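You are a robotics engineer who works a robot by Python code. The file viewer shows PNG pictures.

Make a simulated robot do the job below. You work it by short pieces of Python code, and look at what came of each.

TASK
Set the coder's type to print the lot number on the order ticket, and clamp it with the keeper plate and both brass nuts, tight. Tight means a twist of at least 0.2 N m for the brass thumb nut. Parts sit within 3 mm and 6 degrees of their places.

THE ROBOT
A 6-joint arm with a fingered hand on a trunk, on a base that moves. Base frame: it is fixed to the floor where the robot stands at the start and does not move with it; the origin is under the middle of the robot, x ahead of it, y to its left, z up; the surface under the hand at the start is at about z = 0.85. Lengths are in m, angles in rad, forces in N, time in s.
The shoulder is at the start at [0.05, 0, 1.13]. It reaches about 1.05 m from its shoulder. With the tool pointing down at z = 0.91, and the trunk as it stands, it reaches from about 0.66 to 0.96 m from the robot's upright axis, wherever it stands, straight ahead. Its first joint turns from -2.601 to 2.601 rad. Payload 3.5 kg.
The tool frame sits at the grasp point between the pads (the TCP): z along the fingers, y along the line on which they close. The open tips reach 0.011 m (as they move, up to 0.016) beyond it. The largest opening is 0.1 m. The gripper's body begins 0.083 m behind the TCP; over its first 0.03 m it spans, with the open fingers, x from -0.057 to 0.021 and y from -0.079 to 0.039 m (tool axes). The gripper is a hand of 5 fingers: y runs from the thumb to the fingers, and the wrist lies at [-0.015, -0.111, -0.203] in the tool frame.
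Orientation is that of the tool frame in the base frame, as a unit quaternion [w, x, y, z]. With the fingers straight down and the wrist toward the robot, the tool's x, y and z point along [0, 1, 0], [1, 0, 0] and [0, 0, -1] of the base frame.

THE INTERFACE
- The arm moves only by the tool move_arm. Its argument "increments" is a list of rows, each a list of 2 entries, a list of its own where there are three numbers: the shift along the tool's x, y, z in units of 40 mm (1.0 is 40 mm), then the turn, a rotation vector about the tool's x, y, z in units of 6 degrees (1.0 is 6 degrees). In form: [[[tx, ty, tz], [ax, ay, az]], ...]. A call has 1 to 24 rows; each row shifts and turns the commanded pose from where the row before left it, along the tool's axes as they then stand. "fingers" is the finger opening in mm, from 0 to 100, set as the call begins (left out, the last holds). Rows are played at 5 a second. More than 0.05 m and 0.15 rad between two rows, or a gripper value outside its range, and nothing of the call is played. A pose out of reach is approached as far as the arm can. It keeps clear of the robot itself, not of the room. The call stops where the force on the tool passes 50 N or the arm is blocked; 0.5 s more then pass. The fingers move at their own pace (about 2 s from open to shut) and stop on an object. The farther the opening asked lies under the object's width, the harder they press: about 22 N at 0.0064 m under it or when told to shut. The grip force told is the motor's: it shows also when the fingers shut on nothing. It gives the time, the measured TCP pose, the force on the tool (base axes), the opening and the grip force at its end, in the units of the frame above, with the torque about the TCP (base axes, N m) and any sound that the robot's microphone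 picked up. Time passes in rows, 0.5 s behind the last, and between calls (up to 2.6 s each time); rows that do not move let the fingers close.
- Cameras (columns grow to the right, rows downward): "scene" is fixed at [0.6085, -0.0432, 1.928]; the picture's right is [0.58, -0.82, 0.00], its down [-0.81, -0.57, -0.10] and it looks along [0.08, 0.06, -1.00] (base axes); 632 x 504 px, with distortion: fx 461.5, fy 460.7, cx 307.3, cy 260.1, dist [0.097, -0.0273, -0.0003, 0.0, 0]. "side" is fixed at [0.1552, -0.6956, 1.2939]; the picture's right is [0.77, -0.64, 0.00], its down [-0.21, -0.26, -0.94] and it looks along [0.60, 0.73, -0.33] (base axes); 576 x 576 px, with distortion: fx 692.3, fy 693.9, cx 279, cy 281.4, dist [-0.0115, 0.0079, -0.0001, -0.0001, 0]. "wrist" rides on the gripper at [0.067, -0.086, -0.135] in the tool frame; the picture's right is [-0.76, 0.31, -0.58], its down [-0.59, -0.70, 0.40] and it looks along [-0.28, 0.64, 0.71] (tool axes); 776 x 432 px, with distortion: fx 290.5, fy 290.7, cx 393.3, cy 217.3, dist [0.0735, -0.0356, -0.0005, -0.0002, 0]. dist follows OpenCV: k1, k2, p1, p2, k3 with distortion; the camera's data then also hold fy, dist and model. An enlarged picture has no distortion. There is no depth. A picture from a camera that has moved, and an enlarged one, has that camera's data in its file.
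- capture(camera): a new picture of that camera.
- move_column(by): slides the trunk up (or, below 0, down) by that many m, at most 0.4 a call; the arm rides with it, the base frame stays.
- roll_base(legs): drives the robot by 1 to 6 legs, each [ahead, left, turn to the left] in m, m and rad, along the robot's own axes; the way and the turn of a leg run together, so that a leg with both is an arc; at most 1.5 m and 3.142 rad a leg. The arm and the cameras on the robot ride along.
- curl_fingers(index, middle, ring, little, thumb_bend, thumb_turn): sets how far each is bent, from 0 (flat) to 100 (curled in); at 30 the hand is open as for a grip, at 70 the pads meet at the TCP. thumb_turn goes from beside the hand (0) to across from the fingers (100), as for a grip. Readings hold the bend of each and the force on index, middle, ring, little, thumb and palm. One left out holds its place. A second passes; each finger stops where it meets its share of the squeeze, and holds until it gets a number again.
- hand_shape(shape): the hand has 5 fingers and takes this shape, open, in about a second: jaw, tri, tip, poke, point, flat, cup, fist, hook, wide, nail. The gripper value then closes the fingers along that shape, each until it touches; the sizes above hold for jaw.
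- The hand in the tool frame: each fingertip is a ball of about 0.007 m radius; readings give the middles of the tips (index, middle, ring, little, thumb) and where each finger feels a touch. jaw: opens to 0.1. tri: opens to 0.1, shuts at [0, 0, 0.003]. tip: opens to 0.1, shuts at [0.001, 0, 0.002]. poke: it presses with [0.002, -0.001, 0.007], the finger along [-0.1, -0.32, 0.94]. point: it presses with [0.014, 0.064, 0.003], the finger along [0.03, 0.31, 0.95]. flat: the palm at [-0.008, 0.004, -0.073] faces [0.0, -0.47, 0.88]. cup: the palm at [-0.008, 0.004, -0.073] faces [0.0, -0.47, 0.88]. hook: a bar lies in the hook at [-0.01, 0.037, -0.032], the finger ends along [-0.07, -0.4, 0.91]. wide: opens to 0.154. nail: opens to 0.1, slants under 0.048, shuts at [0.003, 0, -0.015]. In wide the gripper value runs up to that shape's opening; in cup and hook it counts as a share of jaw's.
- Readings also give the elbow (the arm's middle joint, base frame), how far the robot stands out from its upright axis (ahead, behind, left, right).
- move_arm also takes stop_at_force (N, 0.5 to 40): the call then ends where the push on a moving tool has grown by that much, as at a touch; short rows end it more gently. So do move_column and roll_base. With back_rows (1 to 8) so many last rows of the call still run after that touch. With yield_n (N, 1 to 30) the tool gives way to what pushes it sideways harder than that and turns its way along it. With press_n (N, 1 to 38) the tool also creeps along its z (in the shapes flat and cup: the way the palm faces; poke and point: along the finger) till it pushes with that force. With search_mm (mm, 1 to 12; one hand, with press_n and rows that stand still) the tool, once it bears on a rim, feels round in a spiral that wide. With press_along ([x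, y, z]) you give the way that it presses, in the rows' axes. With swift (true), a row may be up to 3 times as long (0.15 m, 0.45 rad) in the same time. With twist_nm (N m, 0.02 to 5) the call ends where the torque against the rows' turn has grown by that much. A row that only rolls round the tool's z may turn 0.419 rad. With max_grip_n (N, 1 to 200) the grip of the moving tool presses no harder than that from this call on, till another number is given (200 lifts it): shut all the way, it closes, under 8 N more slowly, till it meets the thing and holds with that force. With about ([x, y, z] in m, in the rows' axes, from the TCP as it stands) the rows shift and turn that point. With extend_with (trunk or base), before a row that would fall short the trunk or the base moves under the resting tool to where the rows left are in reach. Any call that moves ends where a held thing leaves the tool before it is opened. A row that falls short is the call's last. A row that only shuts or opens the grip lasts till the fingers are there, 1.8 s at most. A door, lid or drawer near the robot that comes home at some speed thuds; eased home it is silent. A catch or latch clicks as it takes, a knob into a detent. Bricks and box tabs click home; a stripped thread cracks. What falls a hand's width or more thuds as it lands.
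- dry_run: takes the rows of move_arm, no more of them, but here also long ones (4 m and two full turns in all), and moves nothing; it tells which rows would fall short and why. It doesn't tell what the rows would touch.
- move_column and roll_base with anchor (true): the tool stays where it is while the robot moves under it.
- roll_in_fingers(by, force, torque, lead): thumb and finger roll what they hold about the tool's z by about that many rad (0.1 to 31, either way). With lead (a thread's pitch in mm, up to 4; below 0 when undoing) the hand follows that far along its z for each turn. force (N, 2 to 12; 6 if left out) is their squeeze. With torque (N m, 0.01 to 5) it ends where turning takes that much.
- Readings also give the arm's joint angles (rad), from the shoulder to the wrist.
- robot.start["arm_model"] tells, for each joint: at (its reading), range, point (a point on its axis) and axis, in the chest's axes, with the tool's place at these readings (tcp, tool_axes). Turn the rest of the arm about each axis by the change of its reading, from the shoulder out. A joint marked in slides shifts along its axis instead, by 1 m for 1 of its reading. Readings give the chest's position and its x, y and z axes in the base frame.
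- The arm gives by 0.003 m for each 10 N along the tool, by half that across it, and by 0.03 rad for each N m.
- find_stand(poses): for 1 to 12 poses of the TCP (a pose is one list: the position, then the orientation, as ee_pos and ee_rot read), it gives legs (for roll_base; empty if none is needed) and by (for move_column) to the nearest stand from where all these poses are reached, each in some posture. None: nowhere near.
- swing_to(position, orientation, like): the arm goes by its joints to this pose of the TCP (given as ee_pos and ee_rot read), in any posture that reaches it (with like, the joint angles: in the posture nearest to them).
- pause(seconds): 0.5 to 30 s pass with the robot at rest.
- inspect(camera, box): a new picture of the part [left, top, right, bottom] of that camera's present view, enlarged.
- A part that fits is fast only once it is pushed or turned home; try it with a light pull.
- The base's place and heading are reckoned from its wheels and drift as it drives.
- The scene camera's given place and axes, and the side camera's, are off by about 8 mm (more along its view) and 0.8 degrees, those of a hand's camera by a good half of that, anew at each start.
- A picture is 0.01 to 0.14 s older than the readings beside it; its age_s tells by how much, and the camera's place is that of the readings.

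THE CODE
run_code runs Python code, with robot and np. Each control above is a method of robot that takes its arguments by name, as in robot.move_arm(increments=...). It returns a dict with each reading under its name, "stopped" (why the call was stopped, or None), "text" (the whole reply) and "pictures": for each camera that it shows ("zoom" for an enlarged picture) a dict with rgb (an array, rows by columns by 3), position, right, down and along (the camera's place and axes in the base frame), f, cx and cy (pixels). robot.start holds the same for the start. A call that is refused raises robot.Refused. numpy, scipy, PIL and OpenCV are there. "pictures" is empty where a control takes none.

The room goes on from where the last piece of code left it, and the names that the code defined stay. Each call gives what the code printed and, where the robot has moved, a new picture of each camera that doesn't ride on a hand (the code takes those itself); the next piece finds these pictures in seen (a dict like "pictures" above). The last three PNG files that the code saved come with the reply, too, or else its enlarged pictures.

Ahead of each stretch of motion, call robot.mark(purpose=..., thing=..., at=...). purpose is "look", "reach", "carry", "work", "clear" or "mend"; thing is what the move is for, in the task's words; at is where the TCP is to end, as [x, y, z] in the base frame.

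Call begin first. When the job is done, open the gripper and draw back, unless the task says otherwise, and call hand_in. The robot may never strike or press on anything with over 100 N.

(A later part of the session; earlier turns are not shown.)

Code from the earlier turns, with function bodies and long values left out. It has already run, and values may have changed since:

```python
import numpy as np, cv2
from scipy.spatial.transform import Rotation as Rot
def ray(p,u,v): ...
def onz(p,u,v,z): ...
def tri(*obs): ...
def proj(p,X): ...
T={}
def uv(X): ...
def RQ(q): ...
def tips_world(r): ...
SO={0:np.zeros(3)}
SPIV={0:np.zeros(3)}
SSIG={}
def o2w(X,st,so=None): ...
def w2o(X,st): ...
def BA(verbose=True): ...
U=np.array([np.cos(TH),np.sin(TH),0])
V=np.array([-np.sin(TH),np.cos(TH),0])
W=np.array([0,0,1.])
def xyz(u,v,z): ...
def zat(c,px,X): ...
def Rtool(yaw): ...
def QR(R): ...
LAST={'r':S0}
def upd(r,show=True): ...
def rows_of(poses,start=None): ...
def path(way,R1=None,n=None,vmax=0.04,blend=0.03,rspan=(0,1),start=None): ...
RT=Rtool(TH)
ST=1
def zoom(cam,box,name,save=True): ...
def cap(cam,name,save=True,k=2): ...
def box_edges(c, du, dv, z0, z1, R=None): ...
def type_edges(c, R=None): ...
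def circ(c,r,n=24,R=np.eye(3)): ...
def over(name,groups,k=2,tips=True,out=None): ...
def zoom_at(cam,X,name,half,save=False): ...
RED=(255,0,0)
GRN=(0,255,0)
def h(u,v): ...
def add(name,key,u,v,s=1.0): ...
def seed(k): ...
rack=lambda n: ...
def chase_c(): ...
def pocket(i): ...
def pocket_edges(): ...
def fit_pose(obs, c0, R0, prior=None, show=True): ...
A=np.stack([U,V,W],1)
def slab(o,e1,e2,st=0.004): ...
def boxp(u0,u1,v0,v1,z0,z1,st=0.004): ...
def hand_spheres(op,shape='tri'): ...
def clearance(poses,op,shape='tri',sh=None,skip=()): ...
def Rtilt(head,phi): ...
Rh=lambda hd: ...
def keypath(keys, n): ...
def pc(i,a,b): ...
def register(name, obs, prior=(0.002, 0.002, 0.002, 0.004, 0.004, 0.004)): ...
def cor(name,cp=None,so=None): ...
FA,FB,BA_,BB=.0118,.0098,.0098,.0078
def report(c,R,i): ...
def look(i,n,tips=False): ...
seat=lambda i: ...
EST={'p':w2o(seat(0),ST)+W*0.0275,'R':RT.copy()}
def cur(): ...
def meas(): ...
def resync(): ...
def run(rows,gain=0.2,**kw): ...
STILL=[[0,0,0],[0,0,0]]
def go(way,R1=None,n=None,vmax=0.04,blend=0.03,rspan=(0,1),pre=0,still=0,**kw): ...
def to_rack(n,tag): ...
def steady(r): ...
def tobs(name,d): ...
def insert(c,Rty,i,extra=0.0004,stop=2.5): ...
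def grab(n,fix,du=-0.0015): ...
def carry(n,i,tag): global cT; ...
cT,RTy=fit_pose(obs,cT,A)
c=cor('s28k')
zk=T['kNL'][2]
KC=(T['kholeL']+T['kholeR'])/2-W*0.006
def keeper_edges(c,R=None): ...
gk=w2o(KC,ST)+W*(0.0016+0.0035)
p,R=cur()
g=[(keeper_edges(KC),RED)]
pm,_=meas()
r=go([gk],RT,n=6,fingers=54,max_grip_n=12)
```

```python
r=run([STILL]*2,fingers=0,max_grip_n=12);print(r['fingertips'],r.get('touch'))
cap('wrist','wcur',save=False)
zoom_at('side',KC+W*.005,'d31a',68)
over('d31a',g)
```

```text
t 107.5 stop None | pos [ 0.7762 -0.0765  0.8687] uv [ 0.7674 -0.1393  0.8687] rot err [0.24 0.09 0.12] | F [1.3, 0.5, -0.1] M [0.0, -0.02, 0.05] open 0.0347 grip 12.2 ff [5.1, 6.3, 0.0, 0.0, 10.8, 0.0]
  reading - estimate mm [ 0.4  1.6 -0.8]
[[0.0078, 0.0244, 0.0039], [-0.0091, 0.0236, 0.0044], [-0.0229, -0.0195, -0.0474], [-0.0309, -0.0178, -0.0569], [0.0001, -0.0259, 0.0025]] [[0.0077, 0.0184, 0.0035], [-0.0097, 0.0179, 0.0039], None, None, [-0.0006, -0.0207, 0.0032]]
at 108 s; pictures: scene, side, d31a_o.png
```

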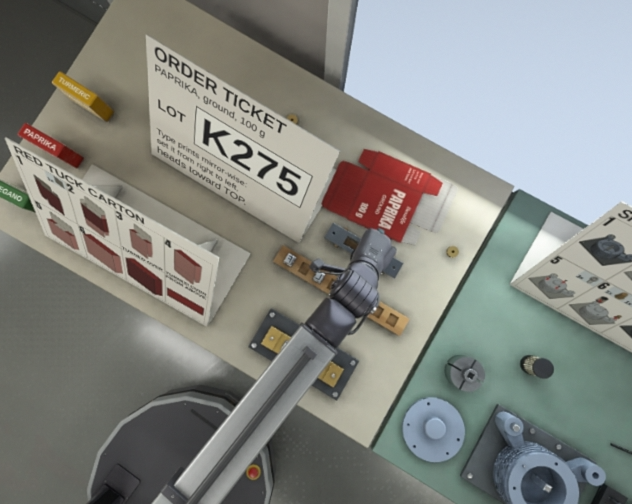

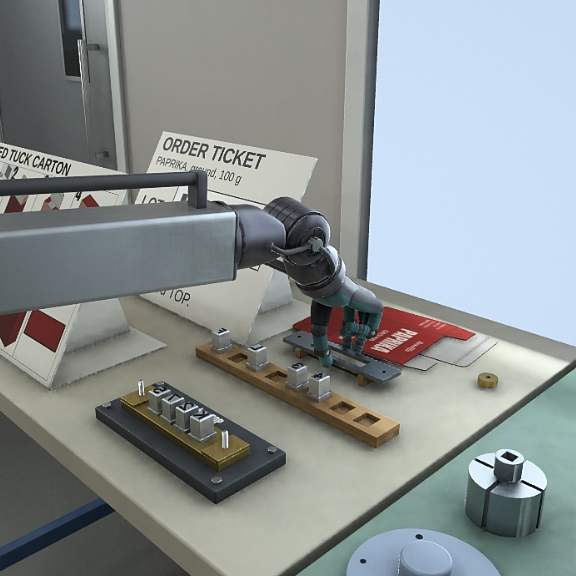

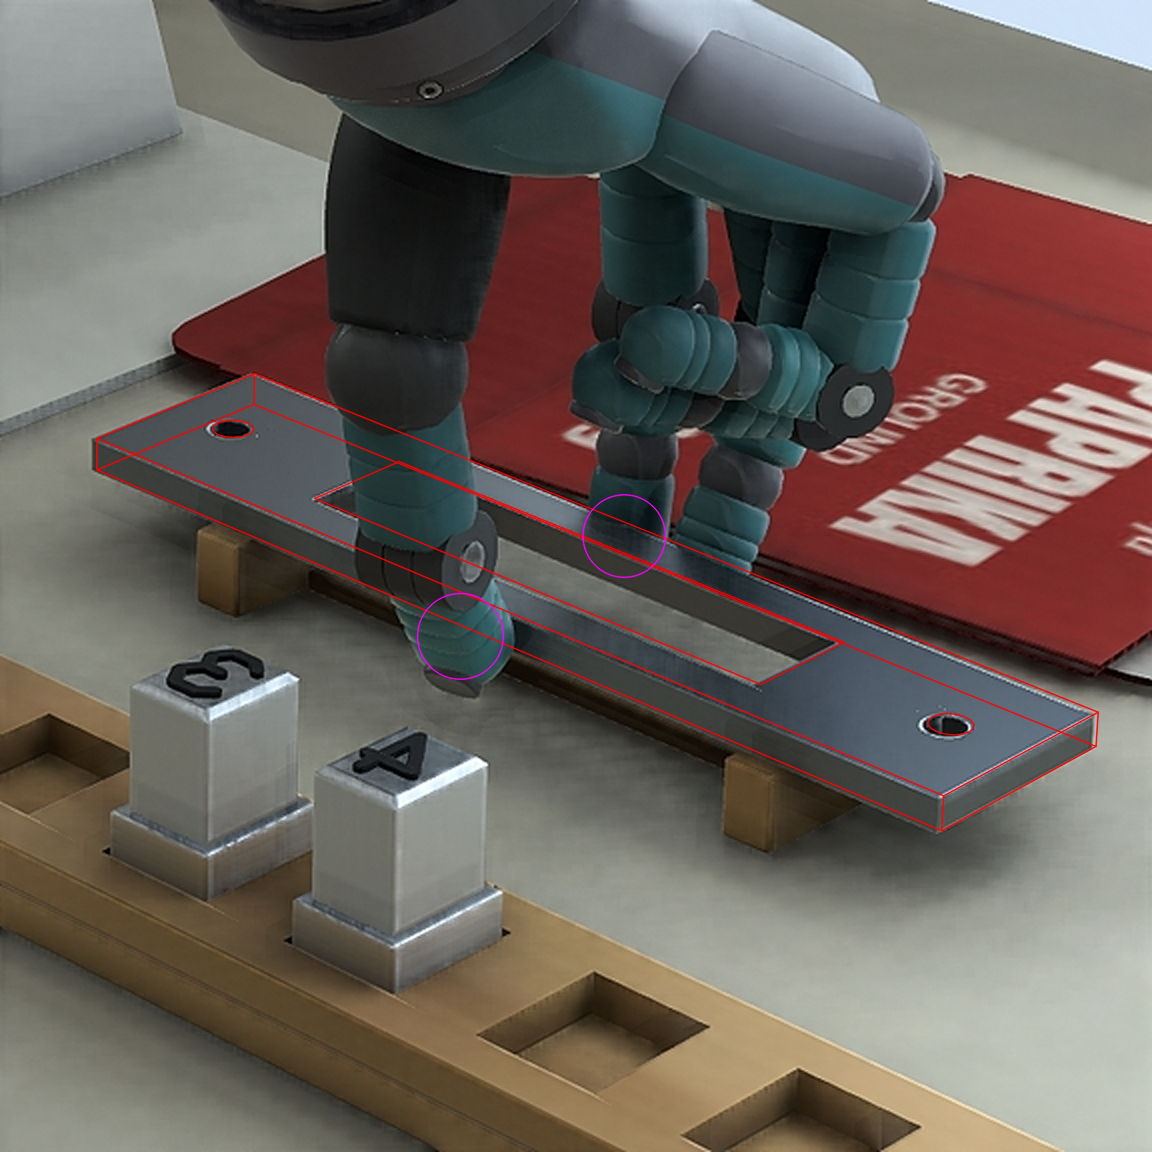

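```python
KS=(T['studLtop']+T['studRtop'])/2;KS[2]=0.8813;print(uv(KS),uv(chase_c()))
KS[:2]=(KS[:2]+chase_c()[:2])/2
p,R=cur();off=p-w2o(KC,ST)
tgt=w2o(KS,ST)+off+U*0.0005
robot.mark(purpose='carry',thing='keeper plate',at=list(map(float,tgt)))
r=go([p+W*0.012],n=3);tc=r.get('touch');print(r['fingertips'],tc)
if tc and tc[0] and tc[1] and tc[4] and abs(tc[0][2]-tc[4][2])<0.003 and r['finger forces'][4]>8:
    p,R=cur();hov=tgt+W*0.0265
    r=go([p+W*0.05,hov+W*0.02,hov],RT,n=17,blend=0.025);print(r['fingertips'],r.get('touch'))
    cap('wrist','wcur',save=False)
    kc=KS+W*0.0265
    zoom_at('wrist',kc+V*0.035,'w32a',170)
    zoom_at('side',kc-W*.005,'d32a',80)
    g=[(keeper_edges(kc),RED)]
    over('w32a',g,tips=False);over('d32a',g,tips=False)
    zoom_at('scene',kc,'s32a',52);over('s32a',g,tips=False)
```

```text
[ 0.4954 -0.1402  0.8813] [ 0.495  -0.1404  0.8771]
t 108.8 stop None | pos [ 0.7771 -0.0772  0.8795] uv [ 0.7683 -0.1401  0.8795] rot err [0.16 0.17 0.12] | F [-0.2, -0.1, -3.0] M [-0.03, -0.01, -0.01] open 0.0345 grip 12.0 ff [4.8, 6.2, 0.0, 0.1, 10.9, 0.1]
  reading - estimate mm [ 1.2  0.5 -1.8]
[[0.0078, 0.0244, 0.0039], [-0.0091, 0.0236, 0.0044], [-0.0228, -0.019, -0.0544], [-0.0318, -0.0175, -0.0615], [0.0001, -0.0259, 0.0025]] [[0.0078, 0.0195, 0.005], [-0.0083, 0.0183, 0.0045], None, None, [0.0004, -0.0213, 0.0029]]
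t 112.4 stop None | pos [ 0.503  -0.1006  0.9107] uv [ 0.4932 -0.1411  0.9107] rot err [0.24 0.09 0.12] | F [-0.2, 0.1, -2.4] M [0.03, -0.01, 0.0] open 0.0344 grip 11.5 ff [4.9, 6.3, 0.0, 0.0, 11.0, 0.1]
  reading - estimate mm [-0.3 -0.4 -1.8]
[[0.0078, 0.0244, 0.0039], [-0.0091, 0.0236, 0.0044], [-0.0228, -0.019, -0.0544], [-0.0318, -0.0175, -0.0615], [0.0001, -0.0259, 0.0025]] [[0.0085, 0.0194, 0.0042], [-0.009, 0.0192, 0.0041], None, None, [-0.0004, -0.0211, 0.0029]]
at 112 s; pictures: scene, side, w32a_o.png, d32a_o.png, s32a_o.png
```

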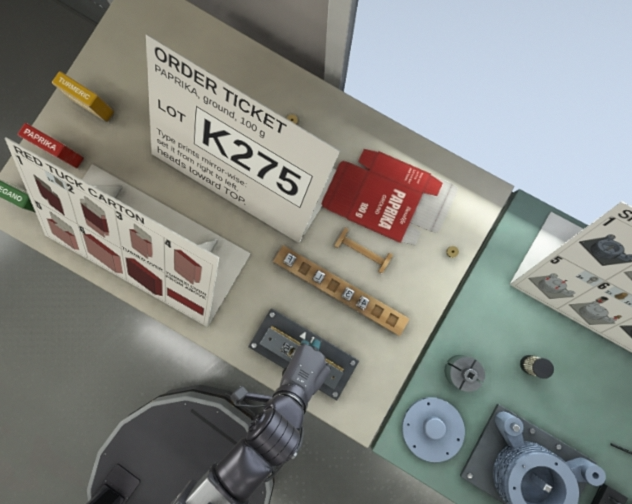

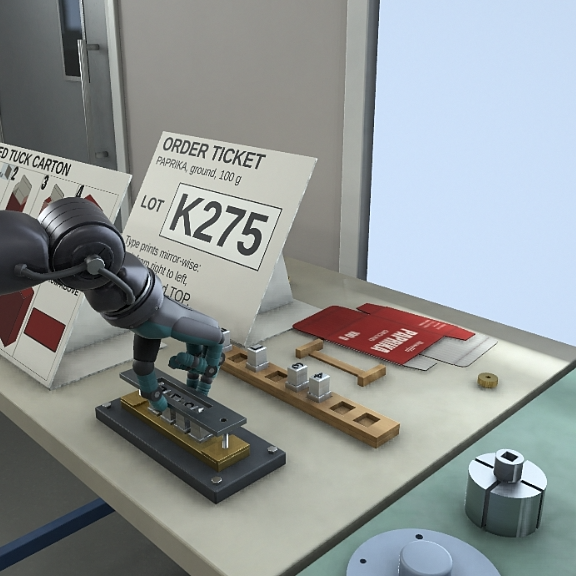

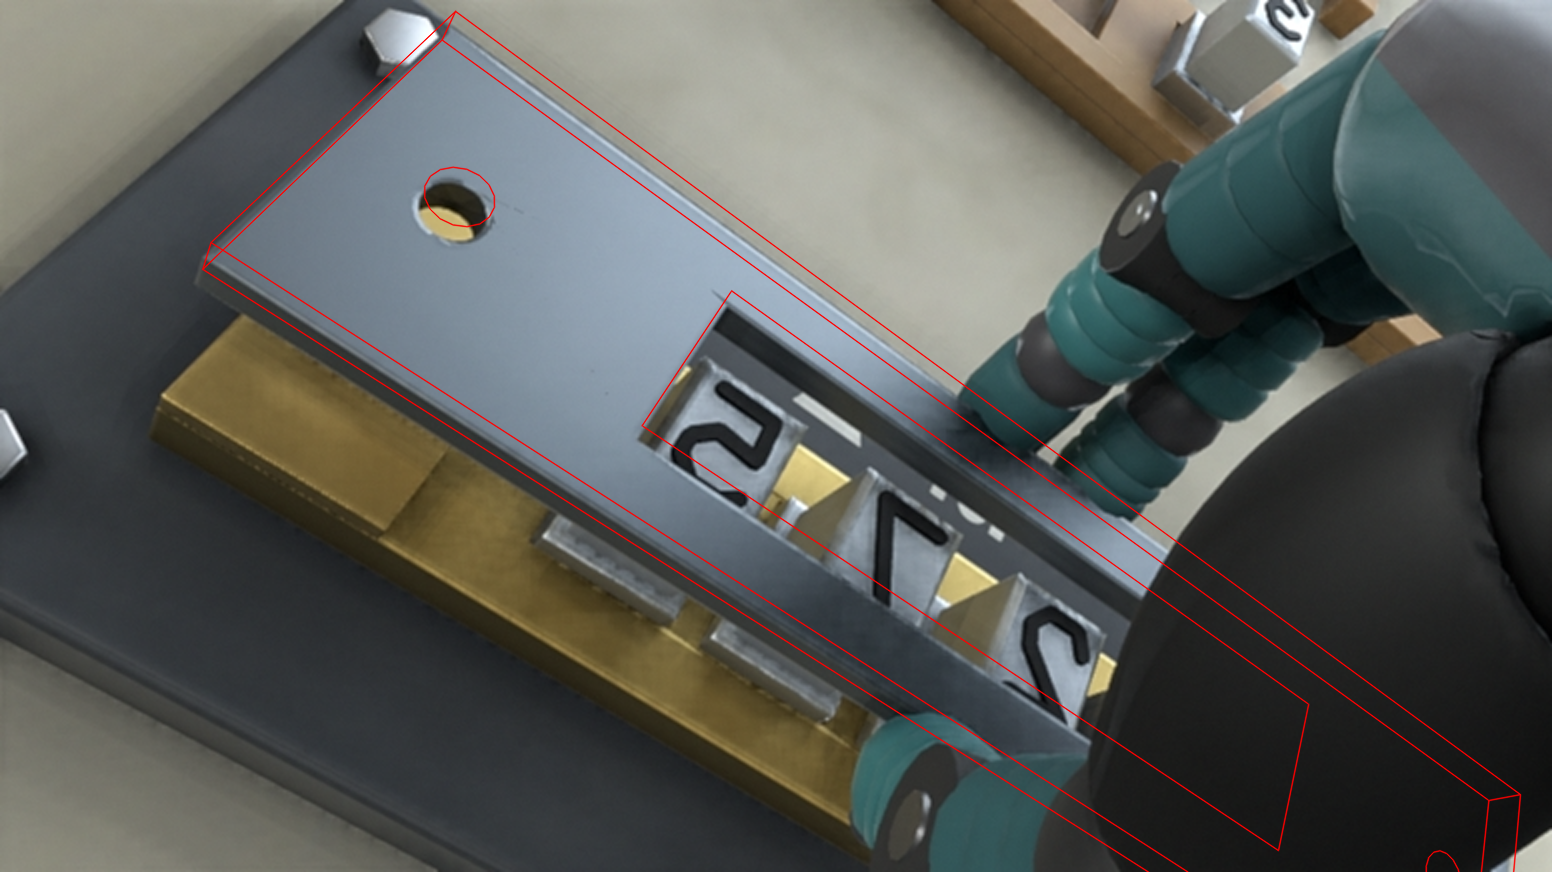

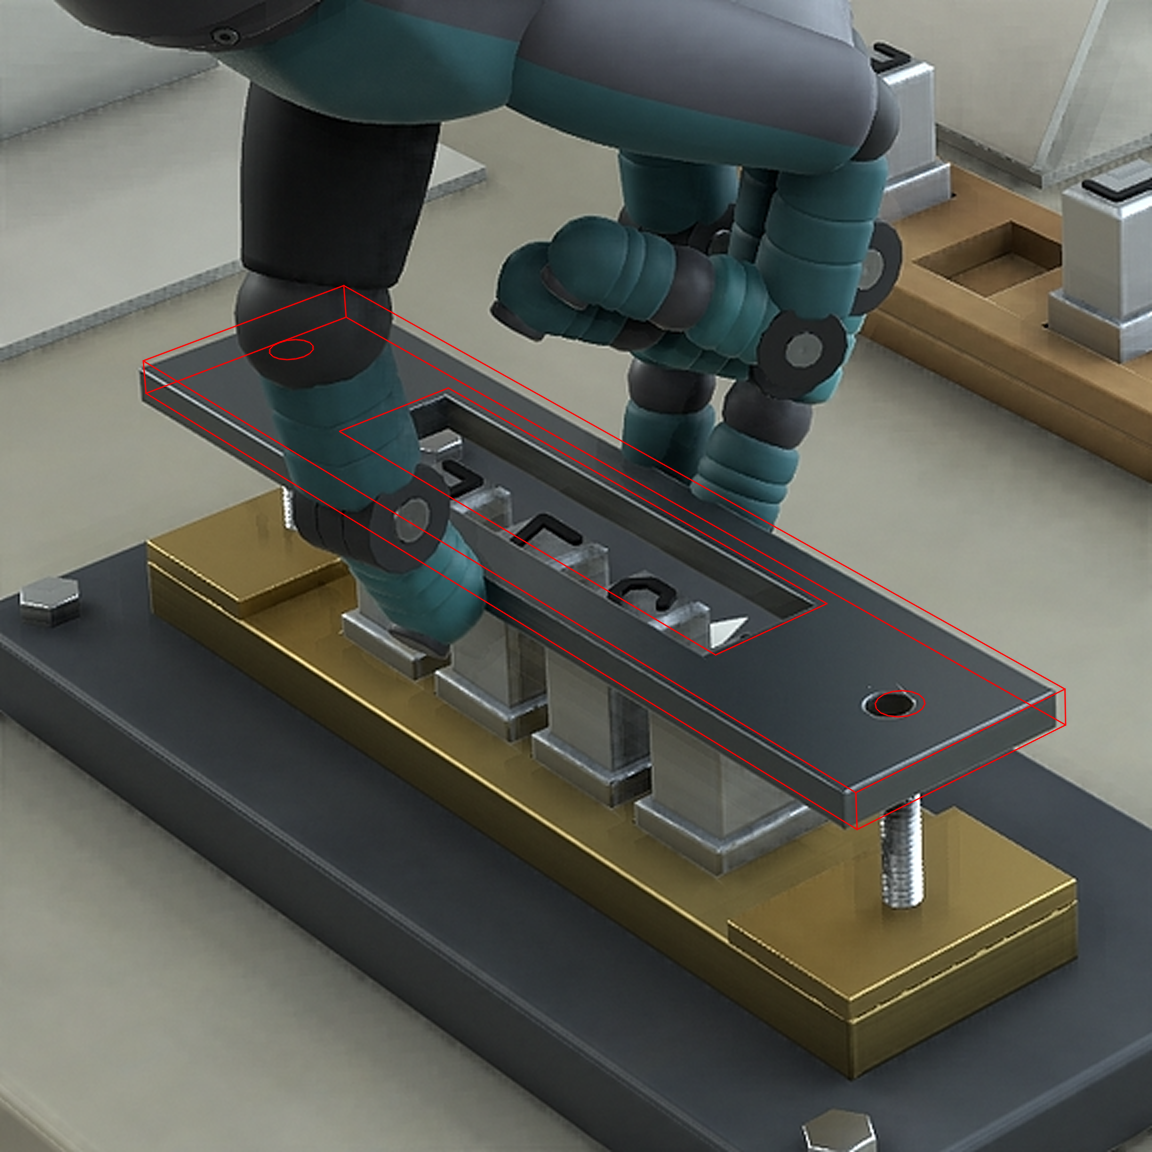

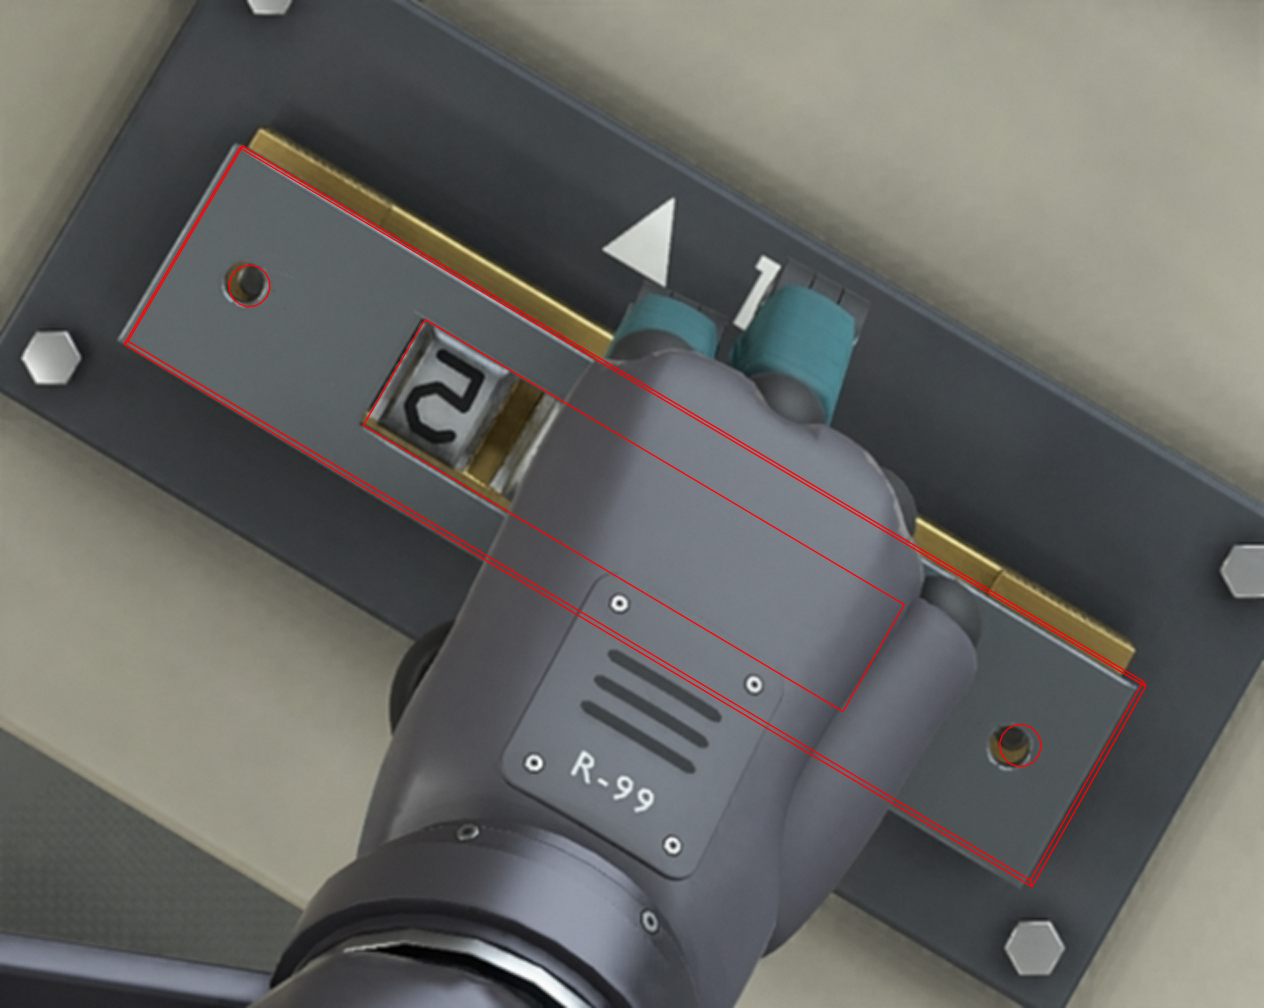

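```python
register('w32a',[(T['brassNL'],*h(163,396)),(T['boltFL'],*h(402,38))]+[(seat(i)+A@np.array([BA_,BB,.0347]),*h(*p)) for i,p in((3,(704,356)),(2,(870,467)),(1,(1020,573)))],prior=(.002,.002,.0012,.003,.003,.003))
register('s32a',[(T['boltNL'],*h(51,358)),(T['boltNR'],*h(1034,948)),(T['boltFR'],*h(1249,571))],prior=(.001,)*6)
register('d32a',[(T['boltNL'],*h(50,591)),(T['brassNL'],*h(147,541)),(T['brassNR'],*h(850,1000)),(T['brassFR'],*h(1078,881)),(pc(0,-1,-1),*h(720,876))],prior=(.001,)*6)
ka,kb,sa,sb,kh=.0197,.0915,.0104,.0482,.0778
def kobs(name,d):
    o=[]
    for k,px in d.items():
        if k[0]=='h': L=(0,kh*(1 if k[1]=='l' else -1),.006)
        else:
            a,b,z={'t':(ka,kb,.006),'b':(ka,kb,0),'s':(sa,sb,.006)}[k[0]];L=(a*(1 if k[1]=='f' else -1),b*(1 if k[2]=='l' else -1),z)
        o.append((name,L,*h(*px)))
    return o
obs=kobs('s32a',dict(hl=(245,285),hr=(1010,746),tfl=(237,145),tnl=(119,339),tfr=(1138,688),tnr=(1026,884),sfl=(421,319),snl=(360,423)))+kobs('d32a',dict(tnl=(140,369),bnl=(142,401),tnr=(847,793),bnr=(848,829),tfr=(1058,691),bfr=(1058,727),hr=(889,704),sfl=(447,396),sfr=(818,604),snr=(708,657)))+kobs('w32a',dict(tfl=(448,27),tnl=(202,260),bnl=(196,286),hl=(452,213),sfl=(727,305),snl=(637,439)))
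kc2,Rk=fit_pose(obs,kc,A)
print('offset mm',(1000*A.T@(kc2-KS)).round(2),'turn deg',np.degrees(A.T@Rot.from_matrix(Rk@A.T).as_rotvec()).round(2))
for s,k in((1,'studLtop'),(-1,'studRtop')): print(k,(1000*A.T@(kc2+Rk@np.array([0,s*kh,0])-T[k])).round(2))
for i in(0,3): print('type',i,(1000*A.T@(kc2+Rk@np.array([0,.026*(i-1.5),0])-seat(i)-W*.035)).round(2))
g=[(keeper_edges(kc2,Rk),RED),(sum([box_edges(seat(i),.02,.016,.035,.035) for i in range(4)],[]),GRN)]
over('w32a',g,tips=False);over('d32a',g,tips=False)
```

```text
w32a fix [ 0.0003  0.0009  0.0007 -0.0015 -0.0006  0.0005] res [-0.1  1.3  0.8 -0.1 -0.4 -2.  -0.6  0.2  0.5  0.4]
s32a fix [ 0.0003 -0.0001  0.0002 -0.      0.     -0.0001] res [-0.3 -0.3  0.3  0.3  0.  -0. ]
d32a fix [ 0.0001  0.0002 -0.0004 -0.0005 -0.0001  0.0003] res [-0.1 -0.3  0.4  1.4  1.3 -0.2 -0.7 -0.5 -0.9 -0.2]
res [ 0.  -0.1  0.7 -0.4 -0.6  1.1  0.7  1.7 -0.7 -0.6 -1.7  1.  -0.5  0.5 -0.4  0.3  0.4 -0.1  0.9  0.1  0.  -0.1  0.3  0.4 -0.8 -0.7 -0.4 -0.7  1.5  0.4 -1.4
 -0.5  0.1  1.   0.3 -0.3  0.3  0.9  1.8 -0.4  1.  -0.3  0.  -0.4 -2.4  0.2 -1.5 -0.7]
offset mm [-0.42  0.8  25.14] turn deg [-0.47 -0.04 -0.14]
studLtop [-0.49  0.72  5.29]
studRtop [-0.82  0.67  6.61]
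type 0 [-0.28  0.91  4.45]
type 3 [-0.09  0.91  3.8 ]
at 112 s; pictures: w32a_o.png, d32a_o.png
```

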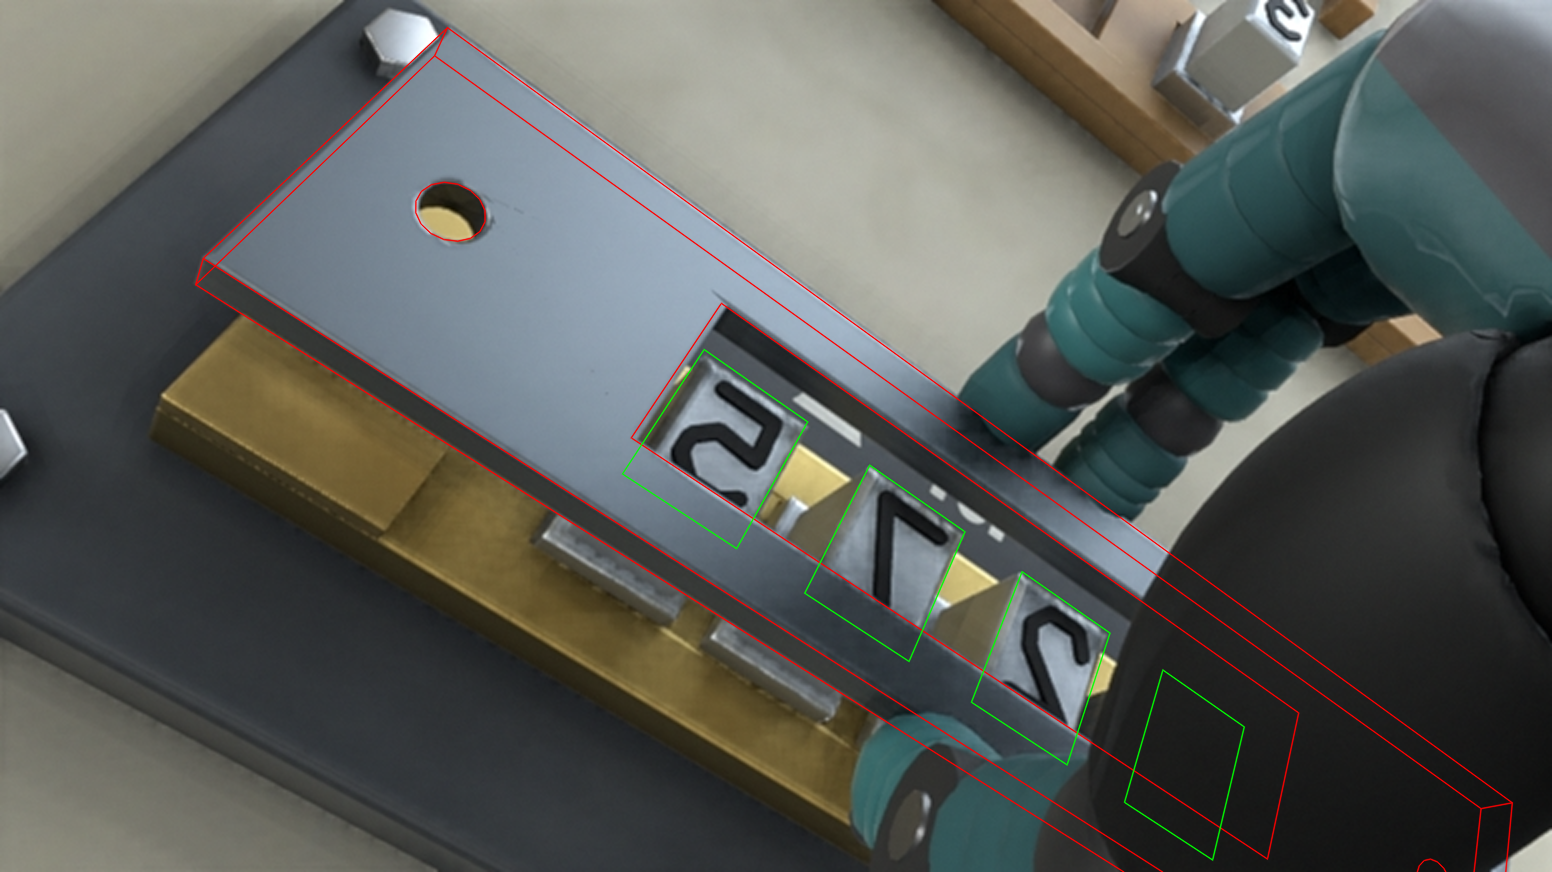

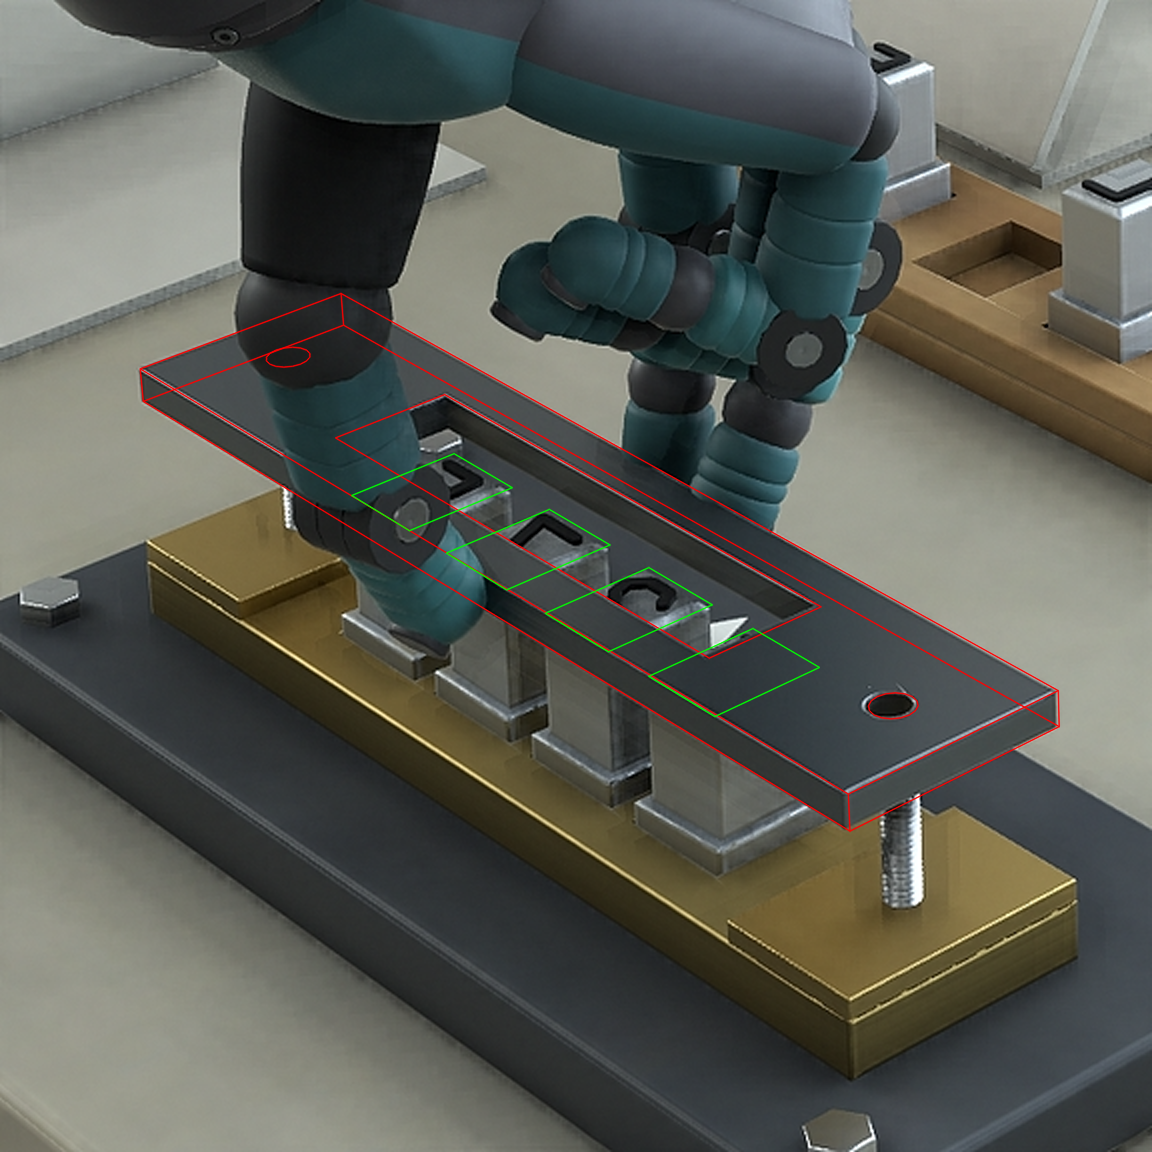

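```python
p,R=cur()
Rc=Rot.from_rotvec(A@np.radians([0.4,0,0.12])).as_matrix()
p1=p+U*0.0002-V*0.00085;z0=meas()[0][2]
zs=[0.001,0.003,0.005,0.0075,0.011,0.015,0.019,0.0225,0.0245,0.0255]
r=run(rows_of([(p1-W*z,Rc@R) for z in zs]),stop_at_force=4)
print('down',z0-r['ee_pos'][2],r.get('touch'))
cap('wrist','wcur',save=False)
zoom_at('wrist',KS+V*0.035,'w33a',170)
zoom_at('side',KS+W*.005,'d33a',80)
g=[(keeper_edges(KS),RED)]
over('w33a',g,tips=False);over('d33a',g,tips=False)
```

```text
t 114.8 stop None | pos [ 0.5035 -0.101   0.886 ] uv [ 0.4936 -0.1416  0.886 ] rot err [0.24 0.09 0.12] | F [0.6, -0.2, -2.3] M [0.01, 0.0, 0.04] open 0.0344 grip 12.1 ff [4.8, 6.2, 0.0, 0.0, 11.1, 0.0]
  reading - estimate mm [ 0.1  0.1 -0.7]
down 0.024699999999999944 [[0.0071, 0.0196, 0.0039], [-0.0089, 0.0195, 0.0041], None, None, [-0.0002, -0.0206, 0.0034]]
at 115 s; pictures: scene, side, w33a_o.png, d33a_o.png
```

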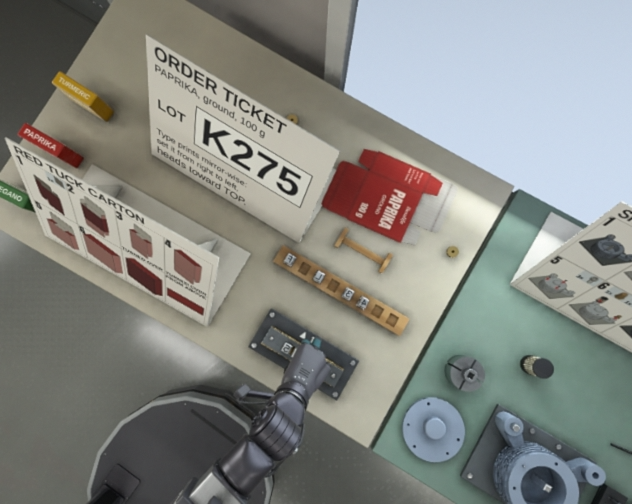

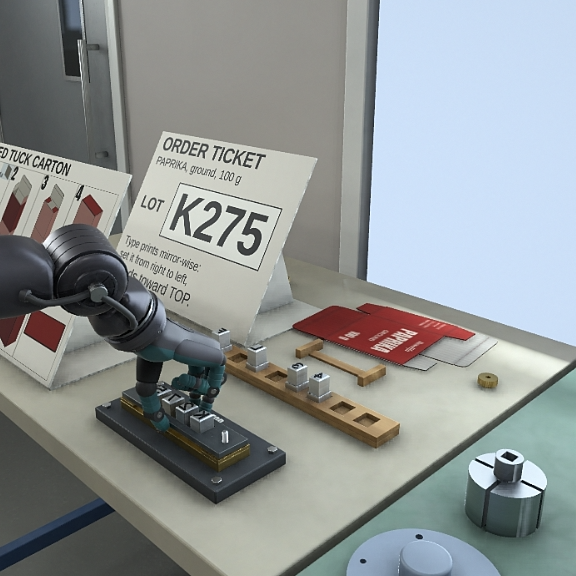

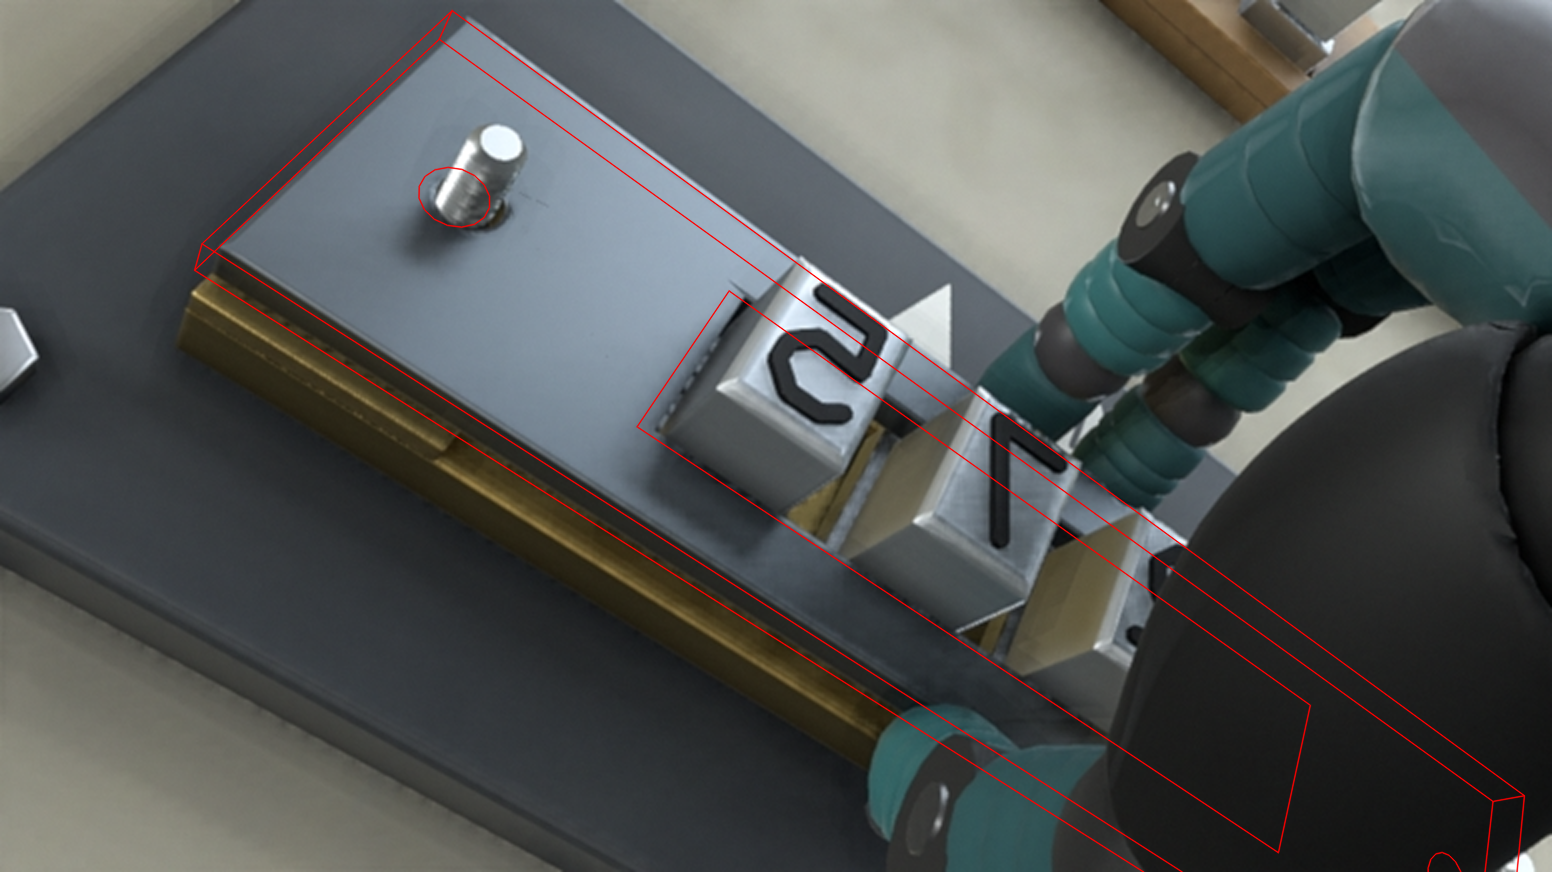

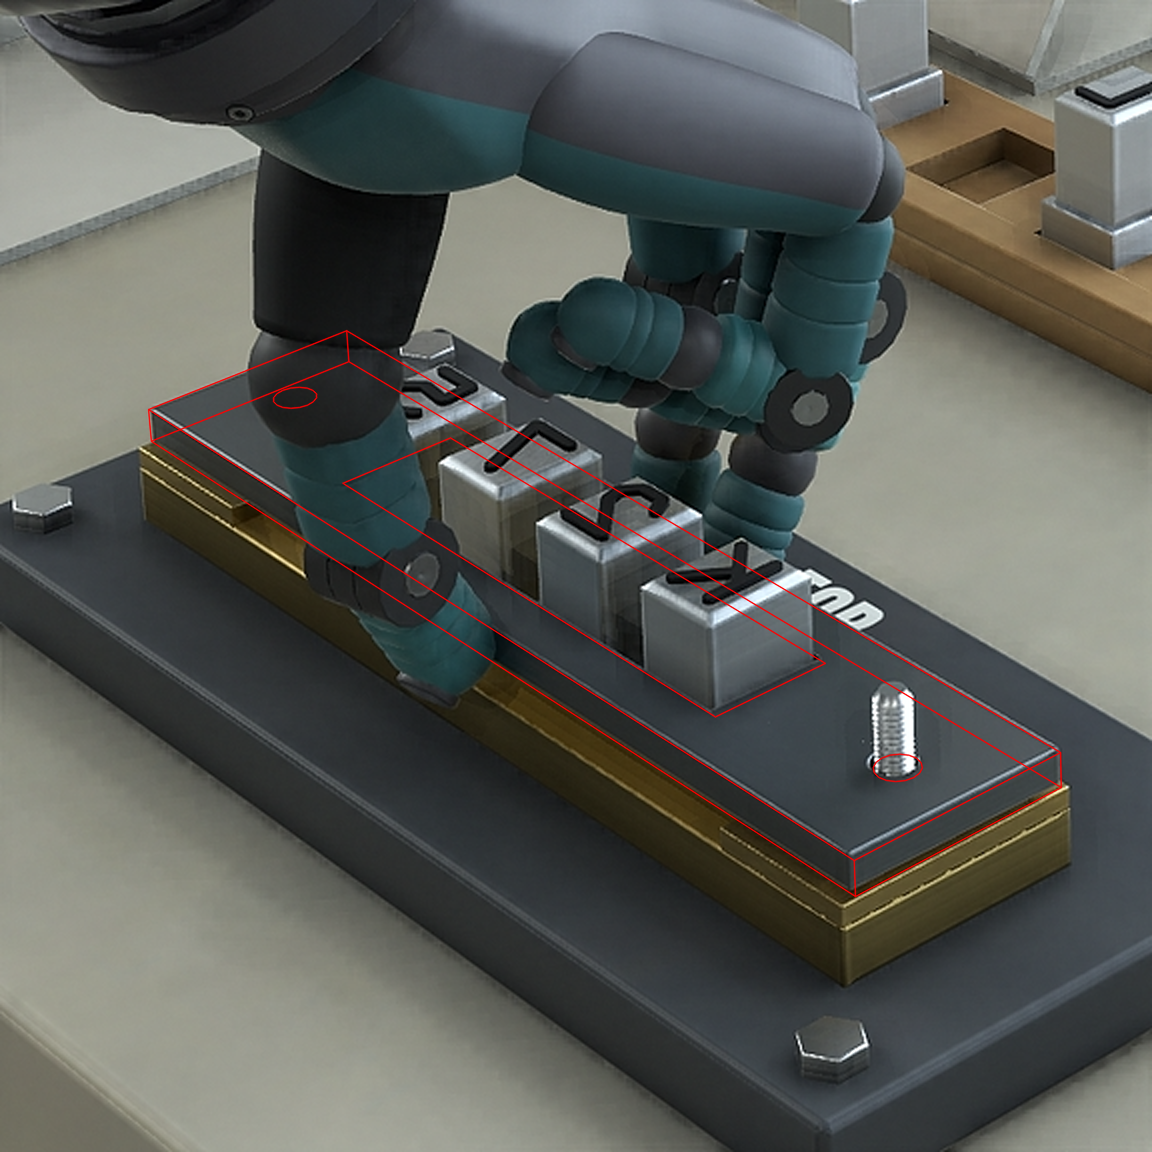

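```python
c=cor('d_nut');N1=T['nut1']
print('nut top',uv(N1),'rim',uv(onz(c,219,268,N1[2])),uv(onz(c,335,275,N1[2])),'dia',np.linalg.norm(onz(c,219,268,N1[2])-onz(c,335,275,N1[2])),'hole',np.linalg.norm(onz(c,262,270,N1[2])-onz(c,292,272,N1[2])))
e=onz(c,276,296,N1[2]);print('knurl bottom z',zat(c,(274,333),e))
gn=w2o(N1,ST);gn[2]=0.8595+0.0035
hdg=LAST['r']['robot x, y, heading'][2];fw=np.array([np.cos(hdg),np.sin(hdg),0])*0.125
p,R=cur();hov=gn+W*0.03-fw
rows=rows_of([(p-W*0.0007,R)])+rows_of(path([p+W*0.05,hov+W*0.04-U*0.04,hov],RT,n=14,start=(p-W*0.0007,R)),(p-W*0.0007,R))
robot.mark(purpose='clear',thing='keeper plate',at=list(map(float,p+W*0.05)))
r=run([rows[0],STILL]+rows[1:],fingers=56)
robot.mark(purpose='reach',thing='brass nut',at=list(map(float,gn)))
r=upd(robot.hand_shape(shape='tip'))
r=upd(robot.roll_base(legs=[[0.125,0,0]]));print(r['robot x, y, heading']);resync()
ST=2;SO[2]=SO[1].copy();SPIV[2]=SPIV[1].copy();SSIG[2]=np.array([.004,.004,.005])
def nut_edges(c,R=np.eye(3)): # c = middle of the top face
    return circ(c,.014,24,R)+circ(c-R[:,2]*.009,.014,24,R)+circ(c,.0033,12,R)
cap('wrist','wcur',save=False)
zoom_at('wrist',N1,'w34a',130)
zoom_at('side',N1+W*.02,'d34a',50)
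g=[(nut_edges(N1),RED)]
over('w34a',g);over('d34a',g)
zoom_at('side',KS+W*.005,'d34b',70,save=True)
```

```text
nut top [ 0.8678 -0.3157  0.8623] rim [ 0.8597 -0.3055  0.8623] [ 0.8758 -0.3261  0.8623] dia 0.026089868616486597 hole 0.00673583652872364
knurl bottom z 0.852869218759626
t 119.7 stop None | pos [ 0.7644 -0.2438  0.8933] uv [ 0.7421 -0.3051  0.8933] rot err [0.16 0.17 0.12] | F [-0.4, -0.2, -0.1] M [-0.01, -0.01, 0.03] open 0.0566 grip 0.0 ff [0.0, 0.0, 0.1, 0.0, 0.0, 0.0]
  reading - estimate mm [1.3 0.8 0.3]
t 120.6 stop None | pos [ 0.7643 -0.2437  0.8934] uv [ 0.742  -0.305   0.8934] rot err [0.16 0.17 0.12] | F [0.5, 0.2, -0.1] M [0.03, -0.02, -0.01] open 0.1001 grip 0.0 ff [0.0, 0.0, 0.0, 0.0, 0.0, 0.0]
t 122.2 stop None | pos [ 0.8926 -0.2413  0.8926] uv [ 0.87   -0.313   0.8926] rot err [0.24 0.09 0.28] | F [0.1, -0.3, -0.5] M [0.0, 0.0, 0.01] open 0.1 grip 0.0 ff [0.0, 0.0, 0.0, 0.0, 0.1, 0.0]
[-0.0348, -0.0444, -0.001]
at 122 s; pictures: scene, side, w34a_o.png, d34a_o.png, d34b.png
```

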